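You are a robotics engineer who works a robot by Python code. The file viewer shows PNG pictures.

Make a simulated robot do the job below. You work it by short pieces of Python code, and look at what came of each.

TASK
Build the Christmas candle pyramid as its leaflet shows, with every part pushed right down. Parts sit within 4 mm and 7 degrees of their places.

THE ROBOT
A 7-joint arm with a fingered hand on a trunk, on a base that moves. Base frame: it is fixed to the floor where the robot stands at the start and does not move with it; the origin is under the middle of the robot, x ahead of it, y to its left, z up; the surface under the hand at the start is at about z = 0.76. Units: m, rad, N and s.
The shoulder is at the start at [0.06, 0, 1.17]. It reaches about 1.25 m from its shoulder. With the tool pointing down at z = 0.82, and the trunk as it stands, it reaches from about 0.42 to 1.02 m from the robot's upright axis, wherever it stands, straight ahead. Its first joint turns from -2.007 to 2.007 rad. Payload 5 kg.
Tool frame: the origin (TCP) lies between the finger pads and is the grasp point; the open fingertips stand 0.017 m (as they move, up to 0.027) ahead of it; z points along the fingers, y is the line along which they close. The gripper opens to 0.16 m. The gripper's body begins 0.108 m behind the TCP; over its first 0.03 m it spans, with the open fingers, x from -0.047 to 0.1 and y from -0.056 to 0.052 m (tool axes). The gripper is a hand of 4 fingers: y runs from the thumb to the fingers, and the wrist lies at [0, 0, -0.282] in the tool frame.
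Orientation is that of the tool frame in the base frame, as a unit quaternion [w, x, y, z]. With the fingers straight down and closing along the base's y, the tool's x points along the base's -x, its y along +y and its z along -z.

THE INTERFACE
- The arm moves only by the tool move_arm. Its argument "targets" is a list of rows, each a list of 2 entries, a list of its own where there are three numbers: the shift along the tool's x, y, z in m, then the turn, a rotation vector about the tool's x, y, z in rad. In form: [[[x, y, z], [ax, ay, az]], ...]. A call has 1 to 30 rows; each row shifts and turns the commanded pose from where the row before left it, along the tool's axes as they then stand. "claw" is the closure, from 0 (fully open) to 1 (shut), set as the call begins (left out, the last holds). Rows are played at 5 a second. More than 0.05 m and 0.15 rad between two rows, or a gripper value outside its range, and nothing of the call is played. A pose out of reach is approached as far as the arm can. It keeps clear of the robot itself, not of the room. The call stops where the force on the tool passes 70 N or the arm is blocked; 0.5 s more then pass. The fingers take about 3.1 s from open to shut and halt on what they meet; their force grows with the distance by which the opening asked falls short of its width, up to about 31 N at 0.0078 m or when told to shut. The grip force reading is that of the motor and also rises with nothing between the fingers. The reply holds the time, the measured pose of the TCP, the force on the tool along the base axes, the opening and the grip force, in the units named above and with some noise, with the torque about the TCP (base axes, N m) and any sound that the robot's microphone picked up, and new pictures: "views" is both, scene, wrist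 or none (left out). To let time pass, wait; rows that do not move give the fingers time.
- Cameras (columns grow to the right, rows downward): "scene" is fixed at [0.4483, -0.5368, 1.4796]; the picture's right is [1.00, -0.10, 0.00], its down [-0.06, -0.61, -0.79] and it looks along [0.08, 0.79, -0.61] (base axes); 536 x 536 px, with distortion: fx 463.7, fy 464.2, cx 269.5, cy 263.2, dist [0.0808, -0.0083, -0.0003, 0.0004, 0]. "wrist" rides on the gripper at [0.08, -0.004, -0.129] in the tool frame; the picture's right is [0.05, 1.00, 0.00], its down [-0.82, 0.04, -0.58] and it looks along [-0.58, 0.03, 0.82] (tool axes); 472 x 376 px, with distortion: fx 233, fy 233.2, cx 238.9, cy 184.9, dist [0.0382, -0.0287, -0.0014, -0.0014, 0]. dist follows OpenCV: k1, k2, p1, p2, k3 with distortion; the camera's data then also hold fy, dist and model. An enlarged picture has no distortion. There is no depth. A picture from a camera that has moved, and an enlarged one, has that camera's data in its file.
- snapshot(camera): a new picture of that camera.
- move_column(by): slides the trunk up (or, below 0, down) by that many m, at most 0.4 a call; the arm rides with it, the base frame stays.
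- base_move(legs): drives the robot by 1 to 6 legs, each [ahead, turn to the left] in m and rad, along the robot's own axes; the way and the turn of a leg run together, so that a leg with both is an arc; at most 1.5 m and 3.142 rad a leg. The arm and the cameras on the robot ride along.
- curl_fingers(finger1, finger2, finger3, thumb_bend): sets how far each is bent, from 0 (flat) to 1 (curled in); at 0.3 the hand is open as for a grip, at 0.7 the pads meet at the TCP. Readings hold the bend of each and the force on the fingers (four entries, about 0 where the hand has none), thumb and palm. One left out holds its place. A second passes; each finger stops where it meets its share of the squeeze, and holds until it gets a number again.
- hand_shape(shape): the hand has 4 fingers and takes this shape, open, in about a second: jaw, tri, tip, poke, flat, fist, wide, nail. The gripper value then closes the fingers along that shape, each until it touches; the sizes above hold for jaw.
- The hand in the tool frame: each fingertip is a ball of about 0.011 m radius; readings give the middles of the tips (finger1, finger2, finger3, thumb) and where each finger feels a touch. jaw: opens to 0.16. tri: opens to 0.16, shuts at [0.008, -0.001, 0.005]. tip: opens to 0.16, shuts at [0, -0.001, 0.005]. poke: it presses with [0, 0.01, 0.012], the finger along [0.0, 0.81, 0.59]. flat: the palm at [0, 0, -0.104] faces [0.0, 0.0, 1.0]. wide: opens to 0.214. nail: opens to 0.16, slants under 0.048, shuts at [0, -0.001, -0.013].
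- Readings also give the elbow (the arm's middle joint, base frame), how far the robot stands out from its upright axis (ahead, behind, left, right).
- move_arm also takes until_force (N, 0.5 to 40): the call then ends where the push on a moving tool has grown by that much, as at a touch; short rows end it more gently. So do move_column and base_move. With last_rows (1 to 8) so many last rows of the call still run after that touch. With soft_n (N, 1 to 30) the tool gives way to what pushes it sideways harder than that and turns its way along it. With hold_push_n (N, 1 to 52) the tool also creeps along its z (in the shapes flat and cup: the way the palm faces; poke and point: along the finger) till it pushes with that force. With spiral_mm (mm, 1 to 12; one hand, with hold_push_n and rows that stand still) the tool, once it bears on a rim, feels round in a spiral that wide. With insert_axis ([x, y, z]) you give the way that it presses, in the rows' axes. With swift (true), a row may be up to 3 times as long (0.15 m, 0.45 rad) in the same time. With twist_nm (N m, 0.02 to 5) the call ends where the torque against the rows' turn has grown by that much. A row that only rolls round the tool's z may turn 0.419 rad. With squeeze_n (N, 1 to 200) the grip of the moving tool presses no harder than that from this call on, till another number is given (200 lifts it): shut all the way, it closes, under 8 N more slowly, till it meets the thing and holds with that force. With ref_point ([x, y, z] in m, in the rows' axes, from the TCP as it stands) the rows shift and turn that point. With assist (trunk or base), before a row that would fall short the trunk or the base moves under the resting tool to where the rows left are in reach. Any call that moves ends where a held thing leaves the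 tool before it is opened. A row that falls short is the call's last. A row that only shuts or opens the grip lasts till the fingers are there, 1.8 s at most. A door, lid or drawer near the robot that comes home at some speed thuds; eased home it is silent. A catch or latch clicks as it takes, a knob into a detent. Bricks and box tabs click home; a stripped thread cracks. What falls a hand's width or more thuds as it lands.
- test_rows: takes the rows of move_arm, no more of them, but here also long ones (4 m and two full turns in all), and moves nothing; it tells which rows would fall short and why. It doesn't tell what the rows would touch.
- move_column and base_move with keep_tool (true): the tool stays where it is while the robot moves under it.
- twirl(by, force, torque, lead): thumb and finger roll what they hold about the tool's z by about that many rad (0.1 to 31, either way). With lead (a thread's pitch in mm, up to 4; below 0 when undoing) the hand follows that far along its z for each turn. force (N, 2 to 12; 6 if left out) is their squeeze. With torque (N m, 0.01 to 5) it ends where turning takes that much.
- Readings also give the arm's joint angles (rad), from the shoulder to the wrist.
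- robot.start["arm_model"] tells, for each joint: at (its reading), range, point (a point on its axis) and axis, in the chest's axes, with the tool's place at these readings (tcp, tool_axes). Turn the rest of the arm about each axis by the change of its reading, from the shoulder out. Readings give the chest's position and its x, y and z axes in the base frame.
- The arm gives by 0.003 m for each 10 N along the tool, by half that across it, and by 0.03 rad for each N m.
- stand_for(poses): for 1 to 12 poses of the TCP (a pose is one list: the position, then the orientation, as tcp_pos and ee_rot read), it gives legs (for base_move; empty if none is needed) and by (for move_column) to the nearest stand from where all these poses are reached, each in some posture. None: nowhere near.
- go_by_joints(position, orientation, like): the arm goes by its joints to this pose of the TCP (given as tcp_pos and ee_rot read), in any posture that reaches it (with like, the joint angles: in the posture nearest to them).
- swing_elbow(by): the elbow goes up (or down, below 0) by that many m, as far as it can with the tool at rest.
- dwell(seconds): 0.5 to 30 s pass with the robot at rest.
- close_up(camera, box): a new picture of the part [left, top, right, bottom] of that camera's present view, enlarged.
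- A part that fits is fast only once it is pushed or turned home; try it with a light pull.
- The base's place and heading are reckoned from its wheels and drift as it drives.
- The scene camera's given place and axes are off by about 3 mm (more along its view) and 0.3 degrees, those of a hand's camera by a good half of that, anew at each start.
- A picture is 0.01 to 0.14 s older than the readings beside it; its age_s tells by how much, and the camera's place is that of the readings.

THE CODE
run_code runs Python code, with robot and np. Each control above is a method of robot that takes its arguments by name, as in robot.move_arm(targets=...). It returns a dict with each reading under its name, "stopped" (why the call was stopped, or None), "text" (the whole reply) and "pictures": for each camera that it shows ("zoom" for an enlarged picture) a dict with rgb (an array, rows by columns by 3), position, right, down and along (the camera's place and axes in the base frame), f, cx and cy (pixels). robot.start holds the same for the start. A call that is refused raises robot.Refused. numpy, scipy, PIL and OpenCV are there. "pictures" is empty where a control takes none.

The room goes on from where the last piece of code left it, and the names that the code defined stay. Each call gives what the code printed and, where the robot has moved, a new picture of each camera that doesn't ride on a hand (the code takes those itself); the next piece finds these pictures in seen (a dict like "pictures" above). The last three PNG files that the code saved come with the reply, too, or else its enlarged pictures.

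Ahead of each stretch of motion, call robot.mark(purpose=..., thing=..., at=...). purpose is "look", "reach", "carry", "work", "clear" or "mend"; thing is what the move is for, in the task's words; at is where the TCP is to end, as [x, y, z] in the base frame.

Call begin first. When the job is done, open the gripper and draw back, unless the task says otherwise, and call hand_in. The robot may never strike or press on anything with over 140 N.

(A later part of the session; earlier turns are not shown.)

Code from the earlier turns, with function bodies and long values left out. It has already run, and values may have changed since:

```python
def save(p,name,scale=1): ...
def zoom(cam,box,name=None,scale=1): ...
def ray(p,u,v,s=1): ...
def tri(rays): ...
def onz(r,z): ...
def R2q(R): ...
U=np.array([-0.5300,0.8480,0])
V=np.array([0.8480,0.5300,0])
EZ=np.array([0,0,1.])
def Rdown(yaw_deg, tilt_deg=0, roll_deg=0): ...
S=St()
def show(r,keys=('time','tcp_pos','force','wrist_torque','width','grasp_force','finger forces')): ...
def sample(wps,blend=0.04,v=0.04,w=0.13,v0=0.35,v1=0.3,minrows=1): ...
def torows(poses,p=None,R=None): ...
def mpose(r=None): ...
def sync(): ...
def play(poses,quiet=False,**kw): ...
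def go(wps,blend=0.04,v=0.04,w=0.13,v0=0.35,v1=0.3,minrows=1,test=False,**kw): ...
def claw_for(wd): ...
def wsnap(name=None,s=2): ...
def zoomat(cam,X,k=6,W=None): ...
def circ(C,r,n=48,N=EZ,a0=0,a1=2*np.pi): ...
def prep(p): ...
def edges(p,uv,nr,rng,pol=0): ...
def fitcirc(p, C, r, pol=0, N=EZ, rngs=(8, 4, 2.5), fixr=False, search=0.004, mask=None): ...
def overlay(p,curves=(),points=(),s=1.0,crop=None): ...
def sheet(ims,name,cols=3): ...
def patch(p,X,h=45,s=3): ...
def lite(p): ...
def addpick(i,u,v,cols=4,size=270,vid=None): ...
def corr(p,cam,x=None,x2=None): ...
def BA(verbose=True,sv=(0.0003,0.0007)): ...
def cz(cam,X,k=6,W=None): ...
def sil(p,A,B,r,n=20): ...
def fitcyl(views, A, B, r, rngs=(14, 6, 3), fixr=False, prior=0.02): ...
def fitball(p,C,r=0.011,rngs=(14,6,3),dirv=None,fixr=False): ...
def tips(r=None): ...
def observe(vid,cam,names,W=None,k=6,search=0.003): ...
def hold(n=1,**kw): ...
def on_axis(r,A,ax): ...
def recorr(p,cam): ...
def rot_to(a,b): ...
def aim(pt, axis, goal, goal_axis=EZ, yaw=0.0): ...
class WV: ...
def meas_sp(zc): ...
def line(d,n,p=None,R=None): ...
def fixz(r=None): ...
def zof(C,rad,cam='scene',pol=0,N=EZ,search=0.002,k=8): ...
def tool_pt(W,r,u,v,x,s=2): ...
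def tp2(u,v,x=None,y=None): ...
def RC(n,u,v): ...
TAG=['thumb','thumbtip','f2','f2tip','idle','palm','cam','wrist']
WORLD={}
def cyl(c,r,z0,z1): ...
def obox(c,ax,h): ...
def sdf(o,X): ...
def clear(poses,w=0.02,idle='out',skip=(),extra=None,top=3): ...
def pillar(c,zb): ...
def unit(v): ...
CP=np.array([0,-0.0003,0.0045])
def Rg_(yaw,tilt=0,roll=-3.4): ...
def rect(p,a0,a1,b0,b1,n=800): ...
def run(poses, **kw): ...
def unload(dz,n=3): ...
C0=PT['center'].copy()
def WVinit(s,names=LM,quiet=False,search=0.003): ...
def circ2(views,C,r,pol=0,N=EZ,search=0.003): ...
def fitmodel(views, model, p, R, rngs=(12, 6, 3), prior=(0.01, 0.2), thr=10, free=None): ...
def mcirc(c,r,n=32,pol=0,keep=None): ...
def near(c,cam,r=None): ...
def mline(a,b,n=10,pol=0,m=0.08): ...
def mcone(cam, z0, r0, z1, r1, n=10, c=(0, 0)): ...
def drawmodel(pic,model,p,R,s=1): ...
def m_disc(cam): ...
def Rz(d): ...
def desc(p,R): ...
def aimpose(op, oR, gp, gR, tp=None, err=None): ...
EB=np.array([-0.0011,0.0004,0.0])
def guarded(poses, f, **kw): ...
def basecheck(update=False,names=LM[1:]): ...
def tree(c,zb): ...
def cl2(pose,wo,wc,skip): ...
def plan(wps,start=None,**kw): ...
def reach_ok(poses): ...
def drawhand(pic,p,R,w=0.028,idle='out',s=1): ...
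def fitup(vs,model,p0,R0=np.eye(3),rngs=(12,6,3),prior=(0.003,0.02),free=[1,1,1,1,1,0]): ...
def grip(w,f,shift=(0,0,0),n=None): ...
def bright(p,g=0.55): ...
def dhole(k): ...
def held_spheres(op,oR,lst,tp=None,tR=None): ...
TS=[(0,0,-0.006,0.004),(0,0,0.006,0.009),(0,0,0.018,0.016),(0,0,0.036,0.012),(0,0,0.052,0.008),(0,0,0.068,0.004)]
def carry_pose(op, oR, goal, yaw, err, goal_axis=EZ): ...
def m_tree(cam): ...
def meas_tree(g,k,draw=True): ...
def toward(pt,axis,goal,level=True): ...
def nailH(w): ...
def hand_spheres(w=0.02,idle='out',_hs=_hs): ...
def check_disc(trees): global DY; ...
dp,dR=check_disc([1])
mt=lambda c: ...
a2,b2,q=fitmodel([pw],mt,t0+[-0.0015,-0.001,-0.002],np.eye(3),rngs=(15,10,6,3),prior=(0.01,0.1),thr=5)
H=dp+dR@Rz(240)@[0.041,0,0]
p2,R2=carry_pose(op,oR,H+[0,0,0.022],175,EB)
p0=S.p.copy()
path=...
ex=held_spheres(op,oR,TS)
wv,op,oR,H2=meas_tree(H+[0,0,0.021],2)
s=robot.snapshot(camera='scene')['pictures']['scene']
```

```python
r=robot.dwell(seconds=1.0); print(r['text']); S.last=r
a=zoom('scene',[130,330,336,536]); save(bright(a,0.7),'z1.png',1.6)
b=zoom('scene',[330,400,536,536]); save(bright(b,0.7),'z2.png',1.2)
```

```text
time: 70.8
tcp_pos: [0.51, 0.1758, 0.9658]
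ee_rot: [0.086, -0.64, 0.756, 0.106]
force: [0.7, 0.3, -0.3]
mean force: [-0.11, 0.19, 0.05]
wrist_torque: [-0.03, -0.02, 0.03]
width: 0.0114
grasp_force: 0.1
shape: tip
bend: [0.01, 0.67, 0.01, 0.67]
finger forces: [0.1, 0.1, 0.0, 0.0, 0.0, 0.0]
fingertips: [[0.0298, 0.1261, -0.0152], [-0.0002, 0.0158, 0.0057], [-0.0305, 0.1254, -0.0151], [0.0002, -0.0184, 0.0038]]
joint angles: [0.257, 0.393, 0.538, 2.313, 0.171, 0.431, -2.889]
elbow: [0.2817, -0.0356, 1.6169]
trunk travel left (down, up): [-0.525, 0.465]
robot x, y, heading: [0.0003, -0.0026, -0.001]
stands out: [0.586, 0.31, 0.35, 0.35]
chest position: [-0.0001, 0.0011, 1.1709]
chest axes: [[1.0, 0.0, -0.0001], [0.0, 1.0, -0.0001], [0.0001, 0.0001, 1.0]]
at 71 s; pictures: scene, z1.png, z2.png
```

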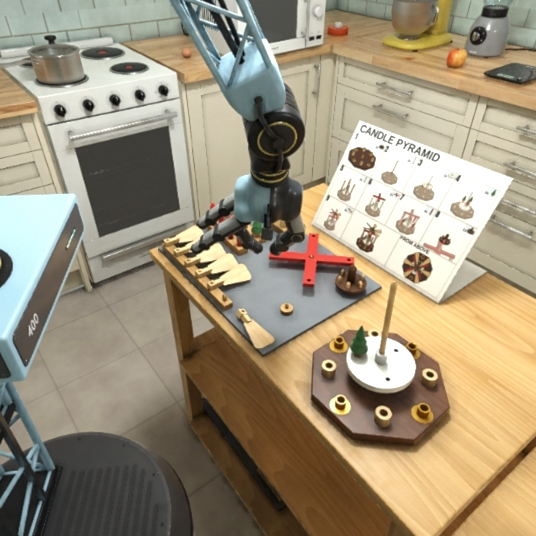

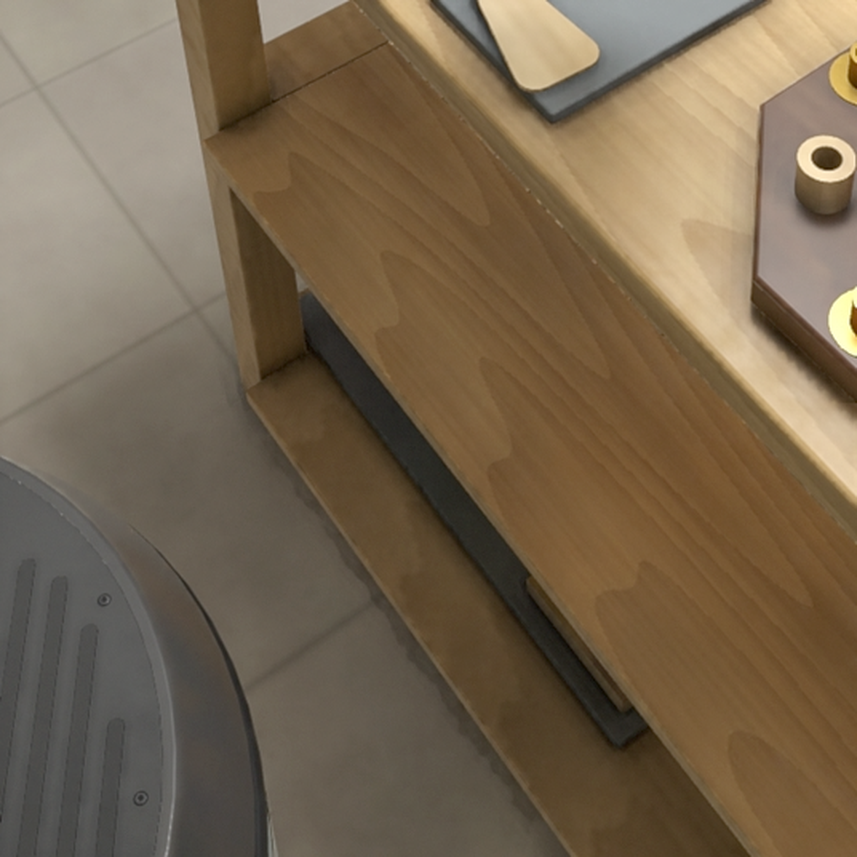

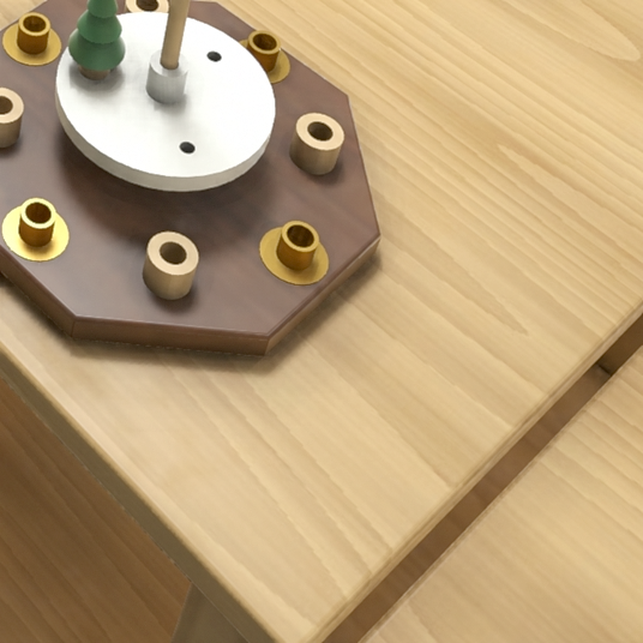

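```python
pl=np.array([0.44,-0.10,0.95]); Rl=Rdown(115,-18)
robot.mark(purpose='mend',thing='tree',at=pl.tolist())
path=plan([(pl,Rl)]); print(len(path),clear(path,0.03,'out'),reach_ok(path))
r=play(path,claw=claw_for(0.05)); print(r['joint angles'],r['elbow'])
W=wsnap(); save(bright(W,0.7),'w.png',2.4)
```

```text
11 [(142.9, 'spindle', 'thumb', 3), (147.3, 'ptree1', 'thumb', 3), (149.2, 'loose', 'thumbtip', 2)] every row is in reach
stopped: None | time=73.4 tcp_pos=[0.4394, -0.101, 0.9487] force=[0.2, 0.2, 0.9] wrist_torque=[0.01, 0.0, 0.03] width=0.0487 grasp_force=0.0 finger forces=[0.0, 0.0, 0.0, 0.1, 0.0, 0.0]
  rows 11 err mm [-0.6 -1.  -1.3] mrad [ 8.7232 -3.8132 -0.8691]
   ["joints allow a turn about the tool's z of: [6.283, -1.92]"]
[0.164, 0.384, 0.021, 2.32, -0.258, 0.719, -1.932] [0.2821, -0.0353, 1.6145]
at 73 s; pictures: scene, w.png
```

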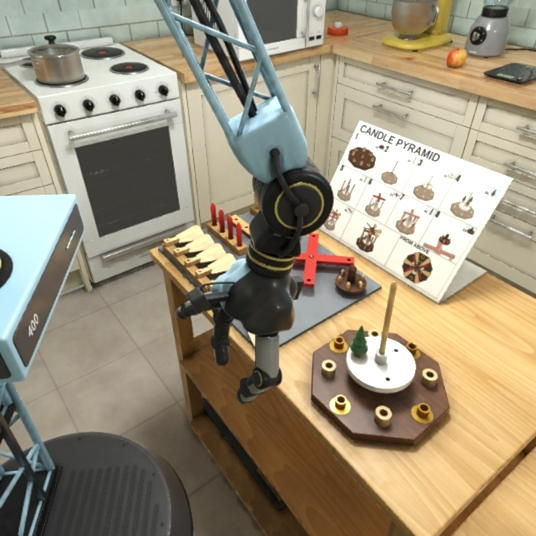

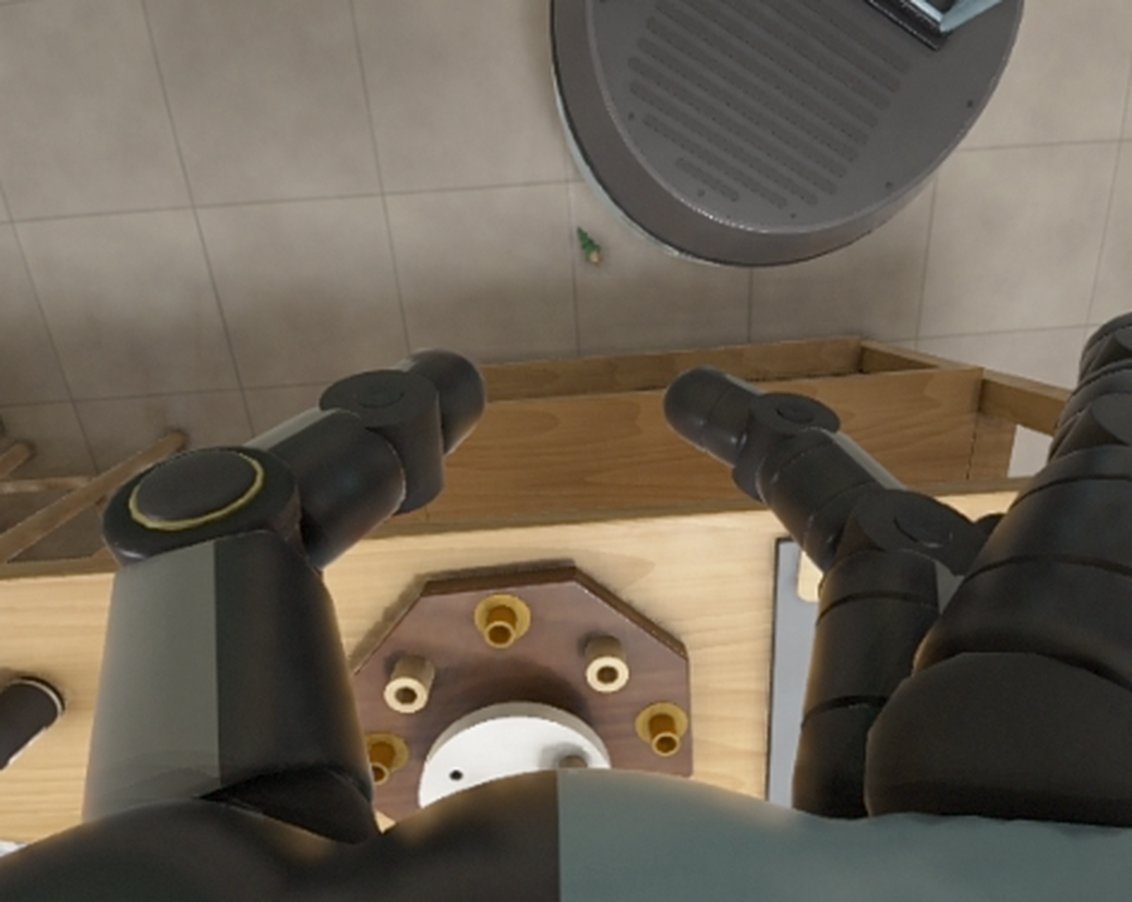

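```python
Wc=corr(W,'wrist')
tf=onz(ray(Wc,588,246,2.4),0.015); print('tree',tf,np.hypot(*tf[:2]))
pz=bright(corr(zoomat('wrist',tf,8,W),'wrist'),0.7); overlay(pz,s=1.5).save('z1.png'); ZF=pz
for nm,q,z in [('low shelf edge',(490,364),0.08),('low shelf edge',(860,338),0.08),('mid shelf',(490,402),0.42),('mid shelf',(978,367),0.42),('top edge',(430,532),0.764),('top edge',(760,508),0.764),('chair leg',(175,440),0.0)]:
    X=onz(ray(Wc,*q,2.4),z); print(nm,X,'v',round(X@V,3),'u',round(X@U,3))
sa=corr(a,'scene')
print('mid shelf corner',tri([ray(sa,205,138,1.6),ray(Wc,980,367,2.4)]),'low corner',tri([ray(sa,247,392,1.6),ray(Wc,861,338,2.4)]))
for q in [(553,60),(575,160),(650,240),(760,266),(880,225),(980,110)]:
    print('base outline',[np.round(onz(ray(Wc,*q,2.4),z)[:2],3) for z in (0.05,0.2,0.3)])
print('tree v,u',tf@V,tf@U)
```

```text
tree [ 0.359 -0.094  0.015] 0.3711363198751287
low shelf edge [ 0.6218 -0.1574  0.08  ] v 0.444 u -0.463
low shelf edge [0.2704 0.4124 0.08  ] v 0.448 u 0.206
mid shelf [ 0.5927 -0.1254  0.42  ] v 0.436 u -0.42
mid shelf [0.278 0.383 0.42 ] v 0.439 u 0.177
top edge [ 0.5948 -0.1206  0.764 ] v 0.44 u -0.418
top edge [0.4815 0.0612 0.764 ] v 0.441 u -0.203
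chair leg [ 1.0686 -0.6459  0.    ] v 0.564 u -1.114
mid shelf corner (array([0.2839, 0.3521, 0.4653]), [np.float64(1.89), np.float64(1.89)]) low corner (array([0.2716, 0.4039, 0.0993]), [np.float64(0.6), np.float64(0.6)])
base outline [array([ 0.144, -0.275]), array([ 0.182, -0.253]), array([ 0.207, -0.238])]
base outline [array([ 0.253, -0.178]), array([ 0.275, -0.17 ]), array([ 0.29 , -0.164])]
base outline [array([ 0.301, -0.003]), array([ 0.317, -0.02 ]), array([ 0.327, -0.032])]
base outline [array([0.247, 0.192]), array([0.27 , 0.147]), array([0.286, 0.117])]
base outline [array([0.093, 0.34 ]), array([0.138, 0.274]), array([0.169, 0.23 ])]
base outline [array([-0.128,  0.379]), array([-0.051,  0.307]), array([0.   , 0.259])]
tree v,u 0.2546381614258597 -0.27000393635053427
at 73 s; pictures: z1.png
```

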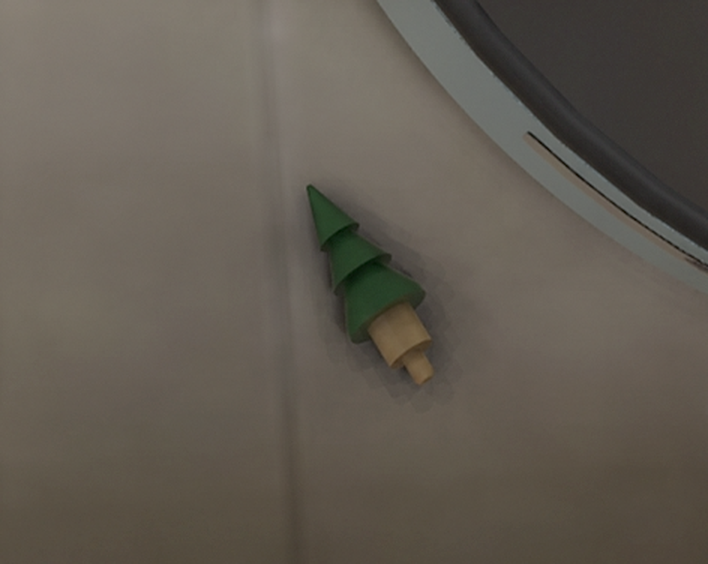

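```python
tipF=onz(ray(ZF,311,186,1.5),0.002); pegF=onz(ray(ZF,422,376,1.5),0.0225); axF=unit(tipF-pegF); print(tipF,pegF,np.linalg.norm(tipF-pegF),axF,np.degrees(np.arctan2(axF[1],axF[0])))
gF=tipF-axF*(0.0724-0.016); print('widest part',gF)
azF=np.degrees(np.arctan2(axF[1],axF[0]))
for phi in (40,50,60):
    Rf=Rg_(azF+90,-phi); 
    print(phi,'tree axis in tool',Rf.T@axF,robot.stand_for(poses=[list(gF+[0,0,0.003])+list(R2q(Rf)),list(gF+[0,0,0.25])+list(R2q(Rf))])['text'])
am=robot.start['arm_model']; pts=np.array(am['point']); print(np.linalg.norm(pts[3]-pts[1]),np.linalg.norm(pts[5]-pts[3]))
```

```text
[ 0.3384 -0.1234  0.002 ] [ 0.3779 -0.0572  0.0225] 0.07981307025722063 [-0.4942 -0.8306 -0.2569] -120.75141655037415
widest part [ 0.3663 -0.0766  0.0165]
40 tree axis in tool [-0.9054  0.0252 -0.4237] legs: [[0.0, 0.785], [-0.1061, 0.0], [0.0, -0.785]]
by: -0.3
50 tree axis in tool [-0.818   0.0341 -0.5742] legs: [[-0.075, 0.0]]
by: -0.4
60 tree axis in tool [-0.7057  0.042  -0.7073] legs: [[-0.075, 0.0]]
by: -0.4
0.5010290011566196 0.4627815683451535
at 73 s; pictures: scene
```

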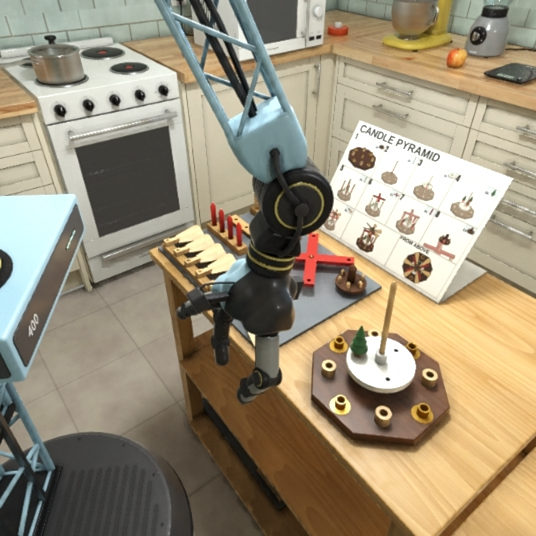

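```python
pl=np.array([0.33,-0.30,0.95]); Rl=Rdown(-50,15)
robot.mark(purpose='mend',thing='tree',at=pl.tolist())
path=plan([(pl,Rl)],w=0.145); print(len(path),clear(path,0.05,'out'),reach_ok(path))
r=play(path); print(r['joint angles'],r['elbow'])
W=wsnap(); save(bright(W,0.7),'w.png',2.4)
```

```text
22 [(153.5, 'table', 'idle', 8), (164.6, 'base', 'idle', 7), (165.8, 'sockets', 'idle', 7)] every row is in reach
stopped: None | time=78.2 tcp_pos=[0.3295, -0.3012, 0.9462] force=[0.0, 0.7, 0.3] wrist_torque=[-0.01, -0.02, 0.0] width=0.0487 grasp_force=0.0 finger forces=[0.0, 0.0, 0.0, 0.0, 0.0, 0.0]
  rows 22 err mm [-0.5 -1.2 -3.8] mrad [11.4162 -6.0428 -5.5397]
   ["joints allow a turn about the tool's z of: [4.014, -4.363]"]
[-0.044, 0.436, -0.805, 2.433, 0.143, 0.445, 0.028] [0.3006, -0.0199, 1.609]
at 78 s; pictures: scene, w.png
```

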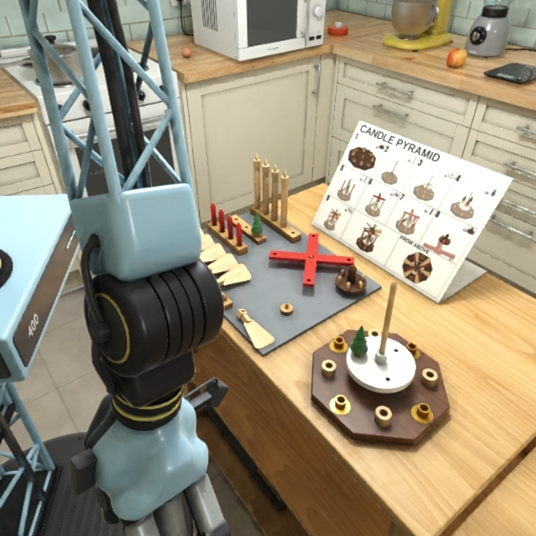

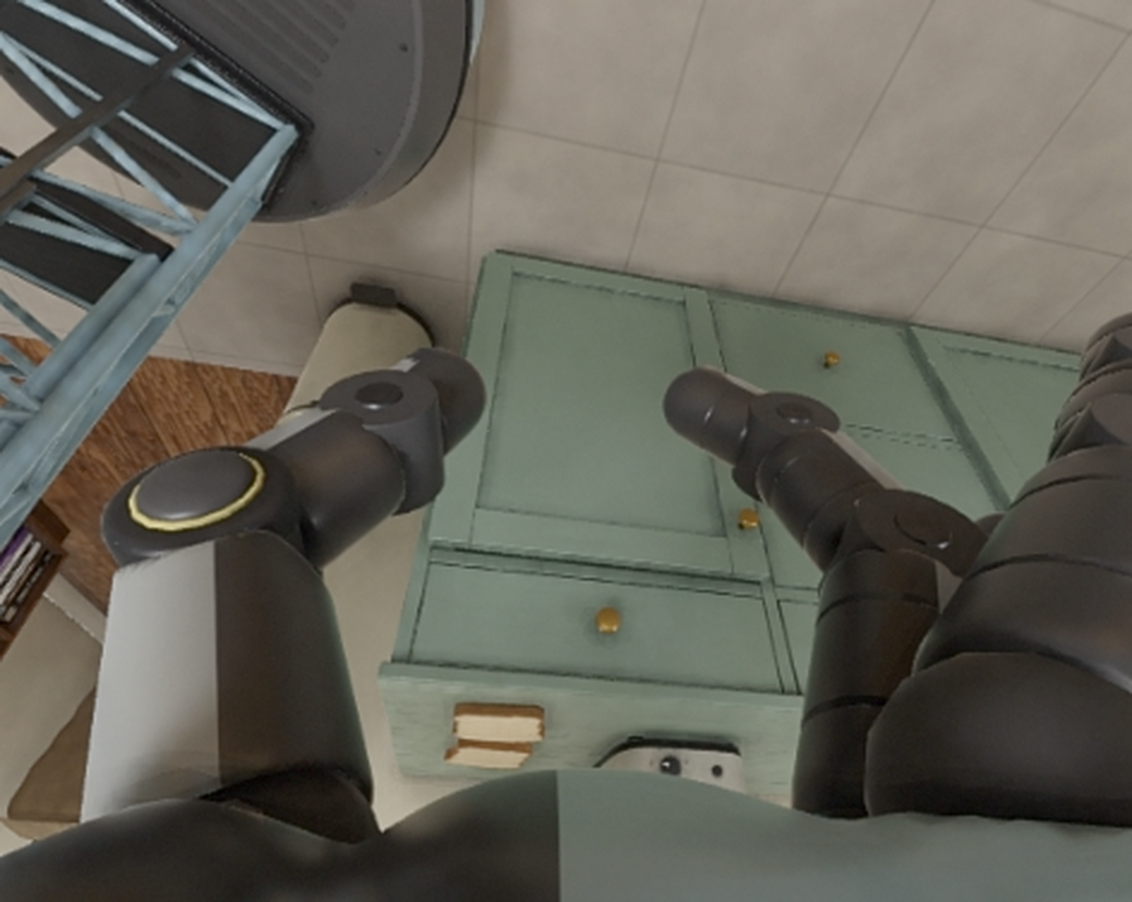

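```python
Wc=corr(W,'wrist')
for nm,q,z in [('sb corner',(497,251),0.0),('sb corner',(497,251),0.1),('sb edge',(910,323),0.0),('sb edge',(910,323),0.1),('pedal',(352,285),0.03),('pedal',(395,290),0.03),('bin',(330,315),0.02),('bin',(432,335),0.02),('floor edge',(140,357),0),('floor edge',(295,378),0),('top corner',(381,668),0.8),('top corner',(381,668),0.9),('top edge',(795,700),0.85)]:
    X=onz(ray(Wc,*q,2.4),z); print(nm,X,'v',round(X@V,3),'u',round(X@U,3),'dist to base at -0.1,-0.15,-0.2',[round(np.hypot(X[0]+b,X[1]),3) for b in (0.1,0.15,0.2)])
print('base rim',[np.round(onz(ray(Wc,*q,2.4),0.2)[:2],3) for q in [(470,50),(420,170),(300,218),(90,160)]])
```

```text
sb corner [-0.173 -0.522  0.   ] v -0.423 u -0.351 dist to base at -0.1,-0.15,-0.2 [np.float64(0.527), np.float64(0.522), np.float64(0.523)]
sb corner [-0.1175 -0.494   0.1   ] v -0.361 u -0.357 dist to base at -0.1,-0.15,-0.2 [np.float64(0.494), np.float64(0.495), np.float64(0.501)]
sb edge [ 0.3256 -1.316   0.    ] v -0.421 u -1.289 dist to base at -0.1,-0.15,-0.2 [np.float64(1.383), np.float64(1.399), np.float64(1.417)]
sb edge [ 0.3337 -1.2126  0.1   ] v -0.36 u -1.205 dist to base at -0.1,-0.15,-0.2 [np.float64(1.288), np.float64(1.305), np.float64(1.325)]
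pedal [-0.4328 -0.3383  0.03  ] v -0.546 u -0.058 dist to base at -0.1,-0.15,-0.2 [np.float64(0.475), np.float64(0.441), np.float64(0.411)]
pedal [-0.3807 -0.4103  0.03  ] v -0.54 u -0.146 dist to base at -0.1,-0.15,-0.2 [np.float64(0.497), np.float64(0.471), np.float64(0.448)]
bin [-0.5492 -0.339   0.02  ] v -0.645 u 0.004 dist to base at -0.1,-0.15,-0.2 [np.float64(0.563), np.float64(0.524), np.float64(0.487)]
bin [-0.439  -0.5346  0.02  ] v -0.656 u -0.221 dist to base at -0.1,-0.15,-0.2 [np.float64(0.633), np.float64(0.608), np.float64(0.586)]
floor edge [-1.0171 -0.0557  0.    ] v -0.892 u 0.492 dist to base at -0.1,-0.15,-0.2 [np.float64(0.919), np.float64(0.869), np.float64(0.819)]
floor edge [-0.82   -0.3612  0.    ] v -0.887 u 0.128 dist to base at -0.1,-0.15,-0.2 [np.float64(0.806), np.float64(0.761), np.float64(0.718)]
top corner [-0.3259 -0.5524  0.8   ] v -0.569 u -0.296 dist to base at -0.1,-0.15,-0.2 [np.float64(0.597), np.float64(0.58), np.float64(0.567)]
top corner [-0.0336 -0.4237  0.9   ] v -0.253 u -0.341 dist to base at -0.1,-0.15,-0.2 [np.float64(0.429), np.float64(0.439), np.float64(0.455)]
top edge [ 0.0729 -0.8839  0.85  ] v -0.407 u -0.788 dist to base at -0.1,-0.15,-0.2 [np.float64(0.901), np.float64(0.912), np.float64(0.925)]
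base rim [array([ 0.141, -0.273]), array([-0.035, -0.304]), array([-0.233, -0.204]), array([-0.36 ,  0.061])]
at 78 s; pictures: none, as the robot has not moved
```

```python
Rf=Rg_(azF+90,-40,-2.0); pf=gF-Rf@CP
robot.mark(purpose='mend',thing='tree',at=pf.tolist())
r=robot.base_move(legs=[[-0.13,0.0]]); S.last=r; print(r['text'])
r=robot.move_column(by=-0.4); S.last=r; show(r); print(r['elbow'],r['joint angles'],r['chest position'])
sync()
path=plan([(pf+[-0.01,-0.02,0.25],Rf),(pf+[0,0,0.10],Rf)],blend=0.08); print(len(path),reach_ok(path+line([0,0,-0.1],4,*path[-1])))
```

```text
time: 79.5
tcp_pos: [0.1984, -0.301, 0.9461]
ee_rot: [0.041, 0.933, 0.338, -0.119]
force: [0.2, -0.4, -0.1]
wrist_torque: [0.02, 0.07, -0.05]
width: 0.0487
grasp_force: 0.1
shape: tip
bend: [0.01, 0.58, 0.01, 0.58]
finger forces: [0.0, 0.0, 0.1, 0.0, 0.1, 0.0]
fingertips: [[0.0298, 0.1261, -0.0152], [-0.0009, 0.034, 0.0062], [-0.0305, 0.1254, -0.0151], [0.0006, -0.0371, 0.004]]
joint angles: [-0.044, 0.436, -0.805, 2.433, 0.141, 0.445, 0.026]
elbow: [0.1679, -0.018, 1.6095]
trunk travel left (down, up): [-0.524, 0.466]
robot x, y, heading: [-0.1315, -0.0004, -0.002]
stands out: [0.452, 0.31, 0.35, 0.431]
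chest position: [-0.1302, 0.0002, 1.1694]
chest axes: [[1.0, -0.0021, -0.0012], [0.0021, 1.0, 0.0], [0.0012, 0.0, 1.0]]
stopped: None | time=85.0 tcp_pos=[0.1967, -0.3022, 0.5485] force=[0.6, -0.4, 0.6] wrist_torque=[0.03, 0.02, -0.02] width=0.0487 grasp_force=0.0 finger forces=[0.0, 0.0, 0.1, 0.1, 0.1, 0.1]
[0.1668, -0.0202, 1.2095] [-0.044, 0.435, -0.803, 2.431, 0.138, 0.447, 0.03] [-0.131, 0.0001, 0.7693]
15 every row is in reach
at 85 s; pictures: scene
```

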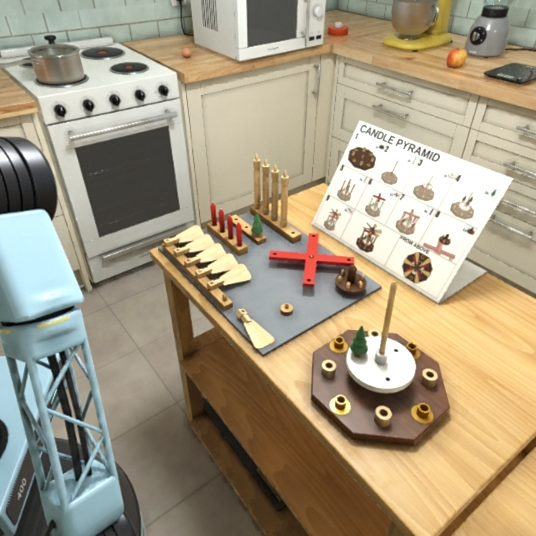

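```python
r=play(path,claw=claw_for(0.055)); print(r['joint angles'],r['elbow'],np.array(r['elbow'])@V,r['chest position'])
wv=WV([])
pw=bright(wv.z(gF,4),0.6)
def m_tree_l(cam):
    # for a view from the side: outlines and rims
    nr=near([0,0,0],cam)
    o=mcone(cam,0.052,0.0077,0.070,0.0016)+mcone(cam,0.035,0.012,0.046,0.0078,8)+mcone(cam,0.019,0.0152,0.030,0.0104,8)+mcone(cam,0.001,0.009,0.009,0.009,6)+mcone(cam,-0.0088,0.004,-0.003,0.004,6)
    o+=[mcirc([0,0,0.0498],0.0084,24,keep=nr),mcirc([0,0,0.0337],0.0124,28,keep=nr),mcirc([0,0,0],0.009,28,keep=nr)]
    return o
oF=tipF-0.0724*axF; RF=rot_to(EZ,axF)
sheet([drawmodel(pw,m_tree_l,oF,RF,1.6),overlay(bright(wv.W,0.6),s=1.6)],'z1.png')
```

```text
stopped: None | time=89.0 tcp_pos=[0.3651, -0.0769, 0.1186] force=[-0.2, 0.3, 1.1] wrist_torque=[0.02, 0.01, 0.0] width=0.0547 grasp_force=0.1 finger forces=[0.0, 0.1, 0.1, 0.0, 0.0, 0.0]
  rows 15 err mm [ 0.1543  2.264  -1.3395] mrad [1.7021 1.9974 0.1785]
   ["joints allow a turn about the tool's z of: [0.0, -1.571]"]
[0.469, 1.452, -0.105, 1.995, 1.936, 0.874, -1.995] [0.3717, -0.2318, 0.7809] 0.19234759999999995 [-0.1311, 0.0004, 0.7686]
view fit [] res None true-cmd [ 0.2  2.3 -1.3] [1.7 2.  0.2]
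at 89 s; pictures: scene, z1.png
```

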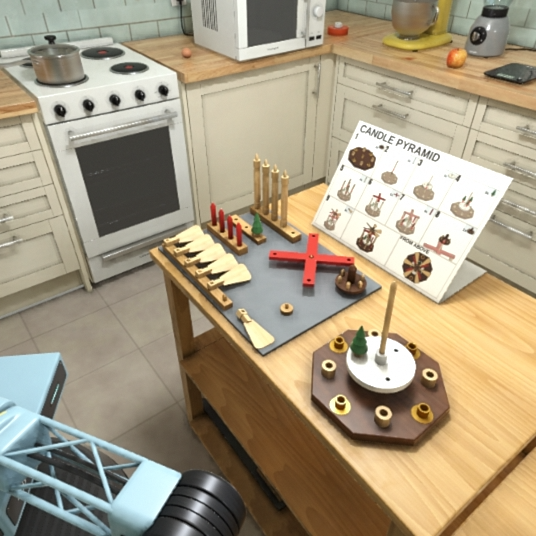

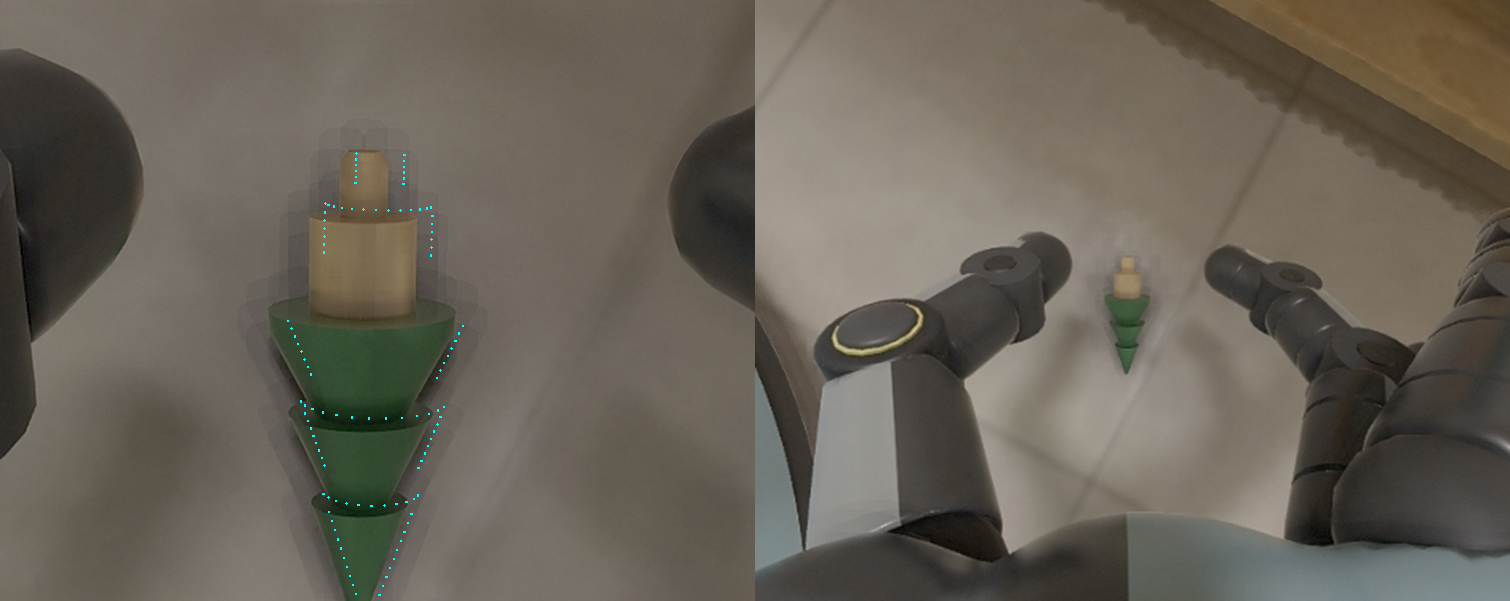

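```python
def m_tree_l(cam):
    nr=near([0,0,0],cam)
    o=mcone(cam,0.052,0.0077,0.070,0.0016)+mcone(cam,0.035,0.012,0.046,0.0072,8)+mcone(cam,0.0195,0.0152,0.030,0.0096,8)+mcone(cam,0.001,0.009,0.013,0.009,8)+mcone(cam,-0.008,0.004,-0.003,0.004,6)
    o+=[mcirc([0,0,0.0498],0.0084,24,keep=nr),mcirc([0,0,0.0337],0.0124,28,keep=nr),mcirc([0,0,0],0.009,28,keep=nr),mcirc([0,0,0.0165],0.016,28,keep=nr)]
    return o
pw=bright(wv.z(oF+0.03*axF,3.5),0.6)
yh=unit(Rf[:,1]*[1,1,0])
op,oR,q=fitmodel([pw],m_tree_l,oF-0.0025*yh+0.0015*axF*[1,1,0],RF,rngs=(8,5,3),prior=(0.003,0.05),thr=5,free=[1,1,0,0,0,1]); print(desc(op,oR),q)
op2,oR2,q=fitmodel([pw],m_tree_l,op,oR,rngs=(5,3),prior=(0.01,0.1),thr=5); print(desc(op2,oR2),q,op2+0.0185*oR2[:,2])
drawmodel(pw,m_tree_l,op,oR,1.6).save('z1.png')
G=op+0.0185*oR[:,2]; print(G,np.degrees(np.arctan2(oR[1,2],oR[0,2])),azF)
az=np.degrees(np.arctan2(oR[1,2],oR[0,2])); Rf=Rg_(az+90,-40,-2.0)
CPt=np.array([0,-0.0005,0.005])
pf=G-Rf@CPt-wv.err*[1,1,0]
for wd in (0.042,0.03):
    Hs=hand_spheres(wd,'out'); zz=(pf+Hs[:,:3]@Rf.T)[:,2]-Hs[:,3]; print(wd,{TAG[t]:round(1000*zz[Hs[:,4]==t].min(),1) for t in range(8)})
print(reach_ok(plan([(pf,Rf)])))
```

```text
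p=[ 0.3709 -0.0637  0.0206] axis=[-0.4807 -0.8384 -0.2569] yaw=-38.5 {'med': 0.5, 'inl': 106, 'n': 136, 'sd': [0.03, 0.03, 1.2, 20.0, 20.0, 1.27]}
p=[ 0.3708 -0.0637  0.0212] axis=[-0.4788 -0.8334 -0.276 ] yaw=-39.1 {'med': 0.31, 'inl': 103, 'n': 135, 'sd': [0.04, 0.04, 0.69, 16.77, 24.08, 8.38]} [ 0.362  -0.0791  0.0161]
[ 0.362  -0.0792  0.0158] -119.82497495803776 -120.75141655037415
0.042 {'thumb': np.float64(18.6), 'thumbtip': np.float64(-0.6), 'f2': np.float64(19.2), 'f2tip': np.float64(1.8), 'idle': np.float64(1.9), 'palm': np.float64(71.8), 'cam': np.float64(145.5), 'wrist': np.float64(125.5)}
0.03 {'thumb': np.float64(18.7), 'thumbtip': np.float64(-0.5), 'f2': np.float64(19.0), 'f2tip': np.float64(1.7), 'idle': np.float64(1.9), 'palm': np.float64(71.8), 'cam': np.float64(145.5), 'wrist': np.float64(125.5)}
every row is in reach
at 89 s; pictures: scene, z1.png
```

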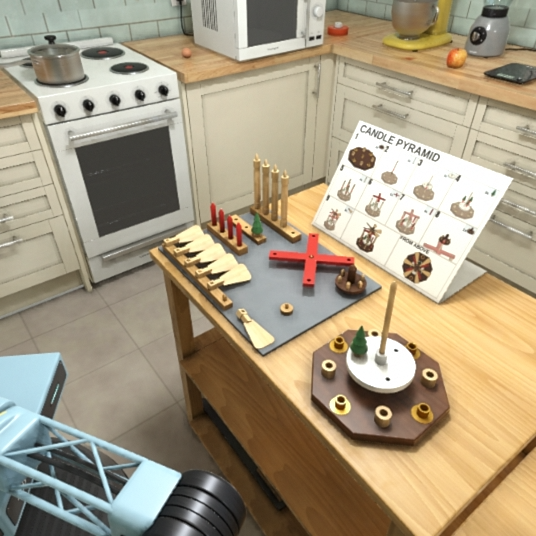

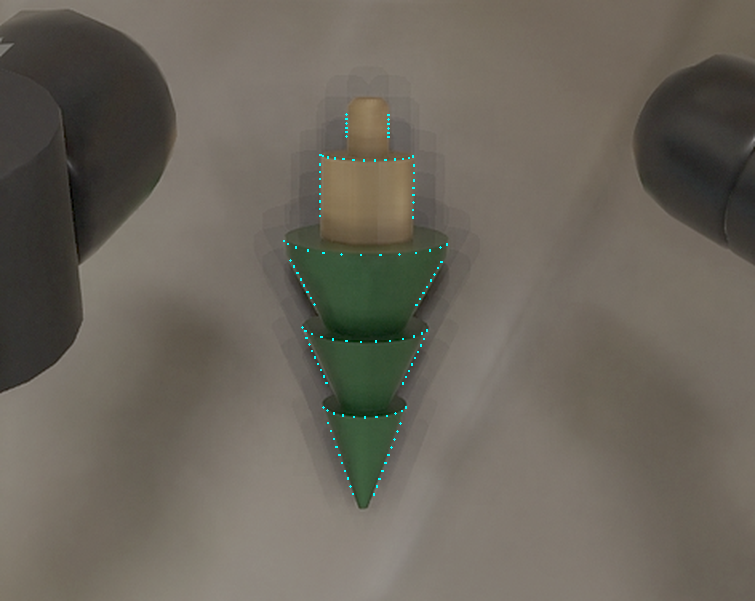

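```python
r=go([(pf+[0,0,0.007],Rf)],v=0.025,claw=claw_for(0.042))
def look_floor():
    wv=WV([]); pw=bright(wv.z(op+0.03*oR[:,2],2.4),0.6)
    a,b,q=fitmodel([pw],m_tree_l,op,oR,rngs=(10,5,3),prior=(0.003,0.05),thr=5,free=[1,1,1,0,0,1]); g=a+0.0185*b[:,2]
    print(desc(a,b),q,'grip point - pinch centre',1000*(g-wv.p-wv.R@CPt)); drawmodel(pw,m_tree_l,a,b,1.6).save('z1.png'); return wv,a,b,g-wv.p-wv.R@CPt
wv,op,oR,d=look_floor(); print(r['fingertips'])
```

```text
stopped: None | time=90.5 tcp_pos=[0.3604, -0.0823, 0.0242] force=[-0.3, -0.2, -0.4] wrist_torque=[0.01, -0.02, -0.04] width=0.0416 grasp_force=0.1 finger forces=[0.1, 0.0, 0.0, 0.0, 0.1, 0.1]
  rows 6 err mm [-0.0927  2.0963 -2.4855] mrad [7.1594 1.4273 3.1281]
   ["joints allow a turn about the tool's z of: [0.0, -1.396]"]
view fit [] res None true-cmd [-0.1  2.1 -2.5] [7.2 1.4 3.1]
p=[ 0.3715 -0.0638  0.0191] axis=[-0.4823 -0.8375 -0.2569] yaw=-38.6 {'med': 0.52, 'inl': 96, 'n': 134, 'sd': [0.04, 0.04, 0.17, 20.0, 20.0, 0.97]} grip point - pinch centre [ 0.8506  0.0373 -6.003 ]
[[0.0298, 0.1261, -0.0152], [-0.0002, 0.0316, 0.0058], [-0.0296, 0.1235, -0.0149], [0.0005, -0.0326, 0.0042]]
at 91 s; pictures: scene, z1.png
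```

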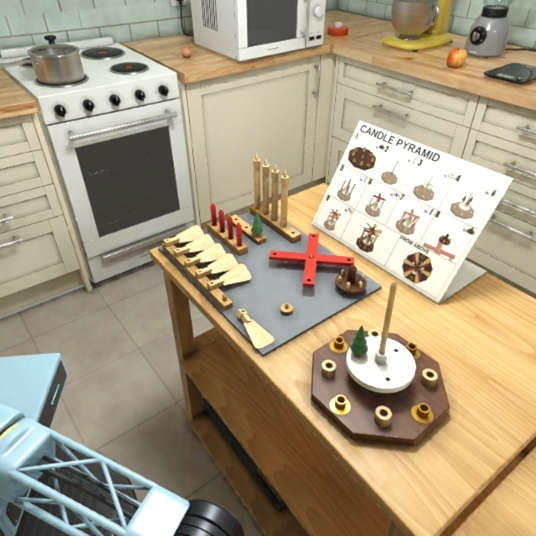

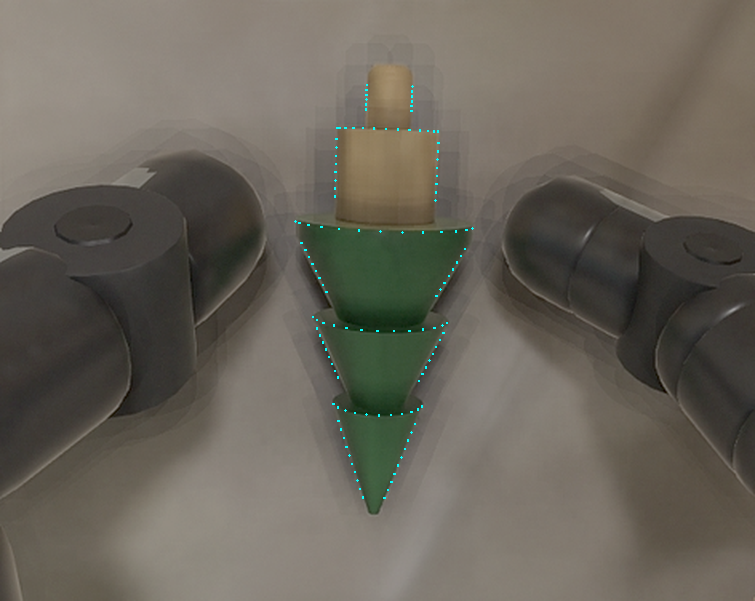

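```python
S.e=np.array([0,0.002,-0.002])
r=guarded(line([0.0007,-0.0002,-0.0062],4),2.0); S.e=np.zeros(3)
wv,op,oR,d=look_floor()
r=grip(0.015,6); print(r['fingertips'])
wv,op,oR,d=look_floor()
```

```text
stopped: stopped in row 4: the force on the tool changed by as much as was asked; the commanded pose now lies on the row's line, as far along as the tool got | time=92.1 tcp_pos=[0.3589, -0.0837, 0.0201] force=[0.4, -0.1, 1.6] wrist_torque=[0.04, 0.02, -0.06] width=0.0423 grasp_force=0.0 finger forces=[0.0, 0.0, 0.0, 0.0, 0.7, 0.1]
  rows 4 err mm [-2.2927  0.8963 -0.3855] mrad [4.2803 2.7345 1.9022]
   ['touch: [-, -, -, [-0.0082, -0.0371, 0.0185]]', "joints allow a turn about the tool's z of: [0.0, -1.396]", "stopped in row 4: the force on the tool changed by as much as was asked; the commanded pose now lies on the row's line, as far along as the tool got"]
  cmd now [ 0.361  -0.0845  0.0223] t -0.17
view fit [] res None true-cmd [-2.1  0.8 -2.2] [4.3 2.7 1.9]
p=[ 0.3718 -0.0638  0.0192] axis=[-0.4826 -0.8374 -0.2569] yaw=-38.6 {'med': 0.42, 'inl': 94, 'n': 134, 'sd': [0.03, 0.04, 0.18, 20.0, 20.0, 0.96]} grip point - pinch centre [ 2.6409  1.3935 -1.8006]
stopped: None | time=93.2 tcp_pos=[0.3589, -0.0838, 0.0201] force=[-0.6, 0.0, 1.2] wrist_torque=[-0.05, -0.08, 0.0] width=0.0295 grasp_force=3.1 finger forces=[0.0, 2.2, 0.9, 0.0, 2.5, 0.1]
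  rows 1 err mm [-2.088   0.7378 -2.1983] mrad [5.5287 0.4958 2.5203]
   ['mean force: [-0.2, 0.15, 1.03]', 'touch: [-, [-0.0001, 0.015, 0.0063], [-0.0358, 0.1163, -0.001], [-0.0001, -0.017, 0.0062]]', "joints allow a turn about the tool's z of: [0.0, -1.396]"]
[[0.03, 0.115, -0.0062], [-0.0003, 0.024, 0.0057], [-0.0307, 0.1172, -0.0081], [0.0004, -0.027, 0.0043]]
view fit [] res None true-cmd [-2.1  0.7 -2.2] [5.5 0.5 2.5]
p=[ 0.3718 -0.0642  0.0191] axis=[-0.4806 -0.8385 -0.2569] yaw=-38.5 {'med': 0.59, 'inl': 89, 'n': 134, 'sd': [0.04, 0.04, 0.17, 20.0, 20.0, 1.14]} grip point - pinch centre [ 2.7002  1.1159 -1.8968]
at 93 s; pictures: scene, z1.png
```

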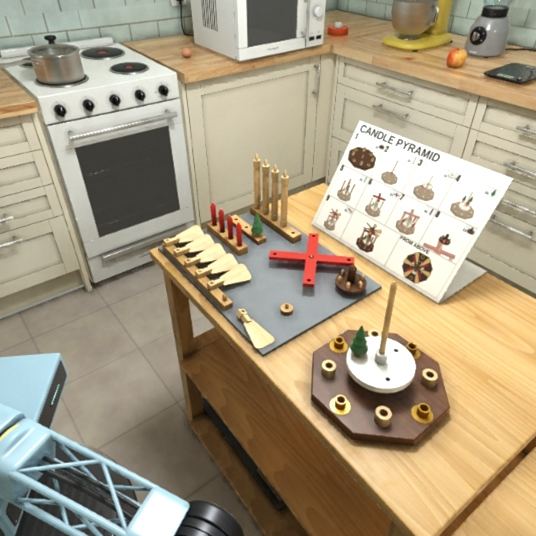

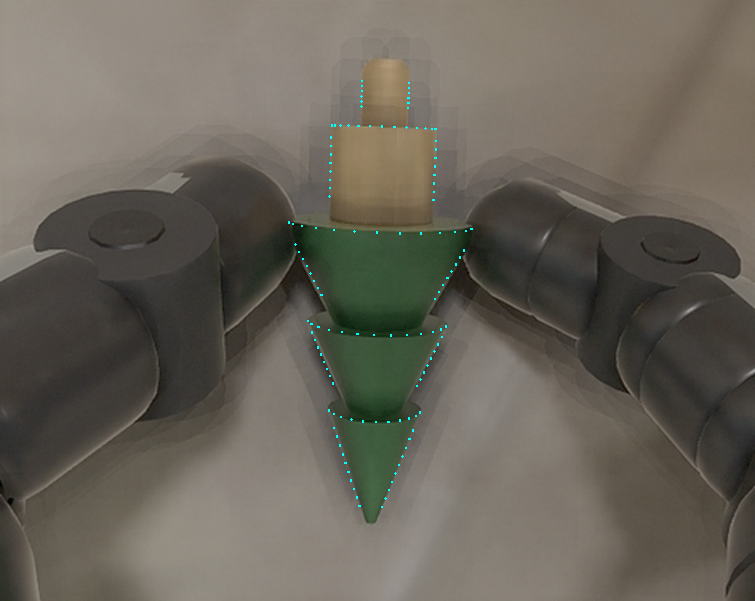

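```python
def inhand(model=m_tree_l,k=2.4,g=0.6,draw=True):
    # pose of the held tree in the tool frame, by the hand camera alone
    wv=WV([],quiet=True); a0=wv.p+wv.R@IH[0]; b0=wv.R@IH[1]
    pw=bright(wv.z(a0+0.03*b0[:,2],k),g)
    a,b,q=fitmodel([pw],model,a0,b0,rngs=(10,5,3),prior=(0.003,0.05),thr=5)
    IH[0]=wv.R.T@(a-wv.p); IH[1]=wv.R.T@b; print('in tool: band',1000*(IH[0]+0.0175*IH[1][:,2]),'axis',IH[1][:,2],q)
    if draw: drawmodel(pw,model,a,b,1.3).save('z1.png')
    return wv,a,b
IH=[wv.R.T@(op-wv.p),wv.R.T@oR]; inhand(draw=False)
r=play(line([0,0,0.002],2)+line([0,0,0.028],5,S.p+[0,0,0.002])); inhand(draw=False)
r=robot.dwell(seconds=2.0); S.last=r; show(r); print(r['touch'],r['fingertips']); wv,op,oR=inhand()
```

```text
in tool: band [2.1251 1.1221 7.443 ] axis [-0.9157  0.0153 -0.4016] {'med': 0.39, 'inl': 98, 'n': 133, 'sd': [0.04, 0.04, 0.29, 11.24, 18.31, 6.16]}
stopped: None | time=95.0 tcp_pos=[0.3607, -0.083, 0.0499] force=[-1.1, -0.3, -0.1] wrist_torque=[0.07, 0.01, 0.0] width=0.0288 grasp_force=2.5 finger forces=[0.0, 2.9, 0.0, 0.1, 3.0, 0.0]
  rows 7 err mm [-0.288   1.5378 -2.3983] mrad [ 3.8974 -0.436   1.9124]
   ['touch: [-, [-0.0002, 0.0164, 0.0054], -, [0.0004, -0.0153, 0.0041]]', "joints allow a turn about the tool's z of: [0.0, -1.396]"]
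in tool: band [1.325  1.0719 6.2261] axis [-0.9228  0.0165 -0.385 ] {'med': 0.47, 'inl': 98, 'n': 132, 'sd': [0.05, 0.04, 0.3, 11.24, 17.89, 6.41]}
stopped: None | time=97.0 tcp_pos=[0.3604, -0.0829, 0.0496] force=[-0.2, 1.1, 1.0] wrist_torque=[0.01, 0.0, 0.01] width=0.0288 grasp_force=3.0 finger forces=[0.1, 2.9, 0.0, 0.0, 3.0, 0.0]
[None, [-0.0006, 0.0156, 0.0063], None, [-0.0003, -0.0157, 0.004]] [[0.0296, 0.1093, -0.0028], [-0.0003, 0.024, 0.0057], [-0.0299, 0.1086, -0.0035], [0.0004, -0.027, 0.0043]]
in tool: band [1.3073 1.118  6.2316] axis [-0.9224  0.0169 -0.3859] {'med': 0.5, 'inl': 96, 'n': 134, 'sd': [0.05, 0.04, 0.32, 11.43, 17.78, 6.35]}
at 97 s; pictures: scene, z1.png
```

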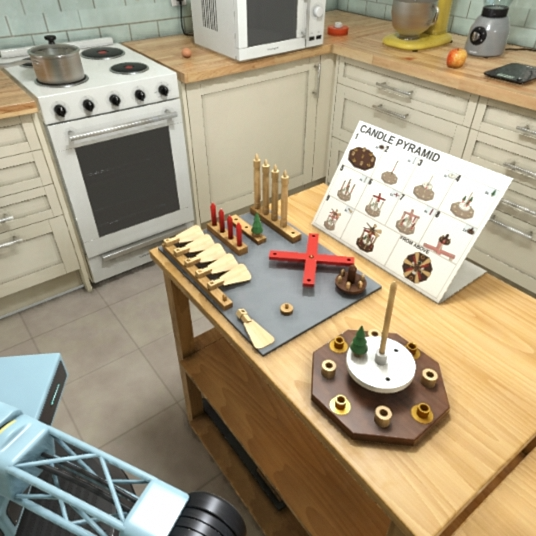

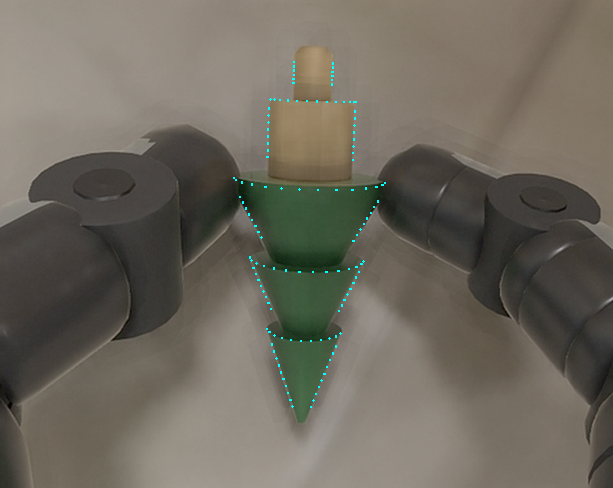

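```python
r=hold(6,claw=claw_for(0.011),squeeze_n=8); print(r['fingertips']); wv,op,oR=inhand()
```

```text
stopped: None | time=98.3 tcp_pos=[0.3604, -0.0829, 0.0496] force=[0.9, 0.0, -0.5] wrist_torque=[0.03, 0.02, 0.01] width=0.0278 grasp_force=3.2 finger forces=[0.0, 3.0, 0.0, 0.0, 2.9, 0.0]
  rows 6 err mm [-0.588   1.6378 -2.6983] mrad [5.5287 0.4958 2.5203]
   ['mean force: [0.15, 0.11, -0.36]', 'touch: [-, [-0.0006, 0.0162, 0.0065], -, [-0.0002, -0.0164, 0.0044]]', "joints allow a turn about the tool's z of: [0.0, -1.396]"]
[[0.0298, 0.1095, -0.0021], [0.0002, 0.0253, 0.0061], [-0.0301, 0.1082, -0.0031], [-0.0002, -0.0258, 0.0039]]
in tool: band [-0.0168  1.4194  8.7915] axis [-0.9045  0.0215 -0.4258] {'med': 0.29, 'inl': 96, 'n': 133, 'sd': [0.04, 0.04, 0.26, 9.97, 16.98, 5.26]}
at 98 s; pictures: scene, z1.png
```

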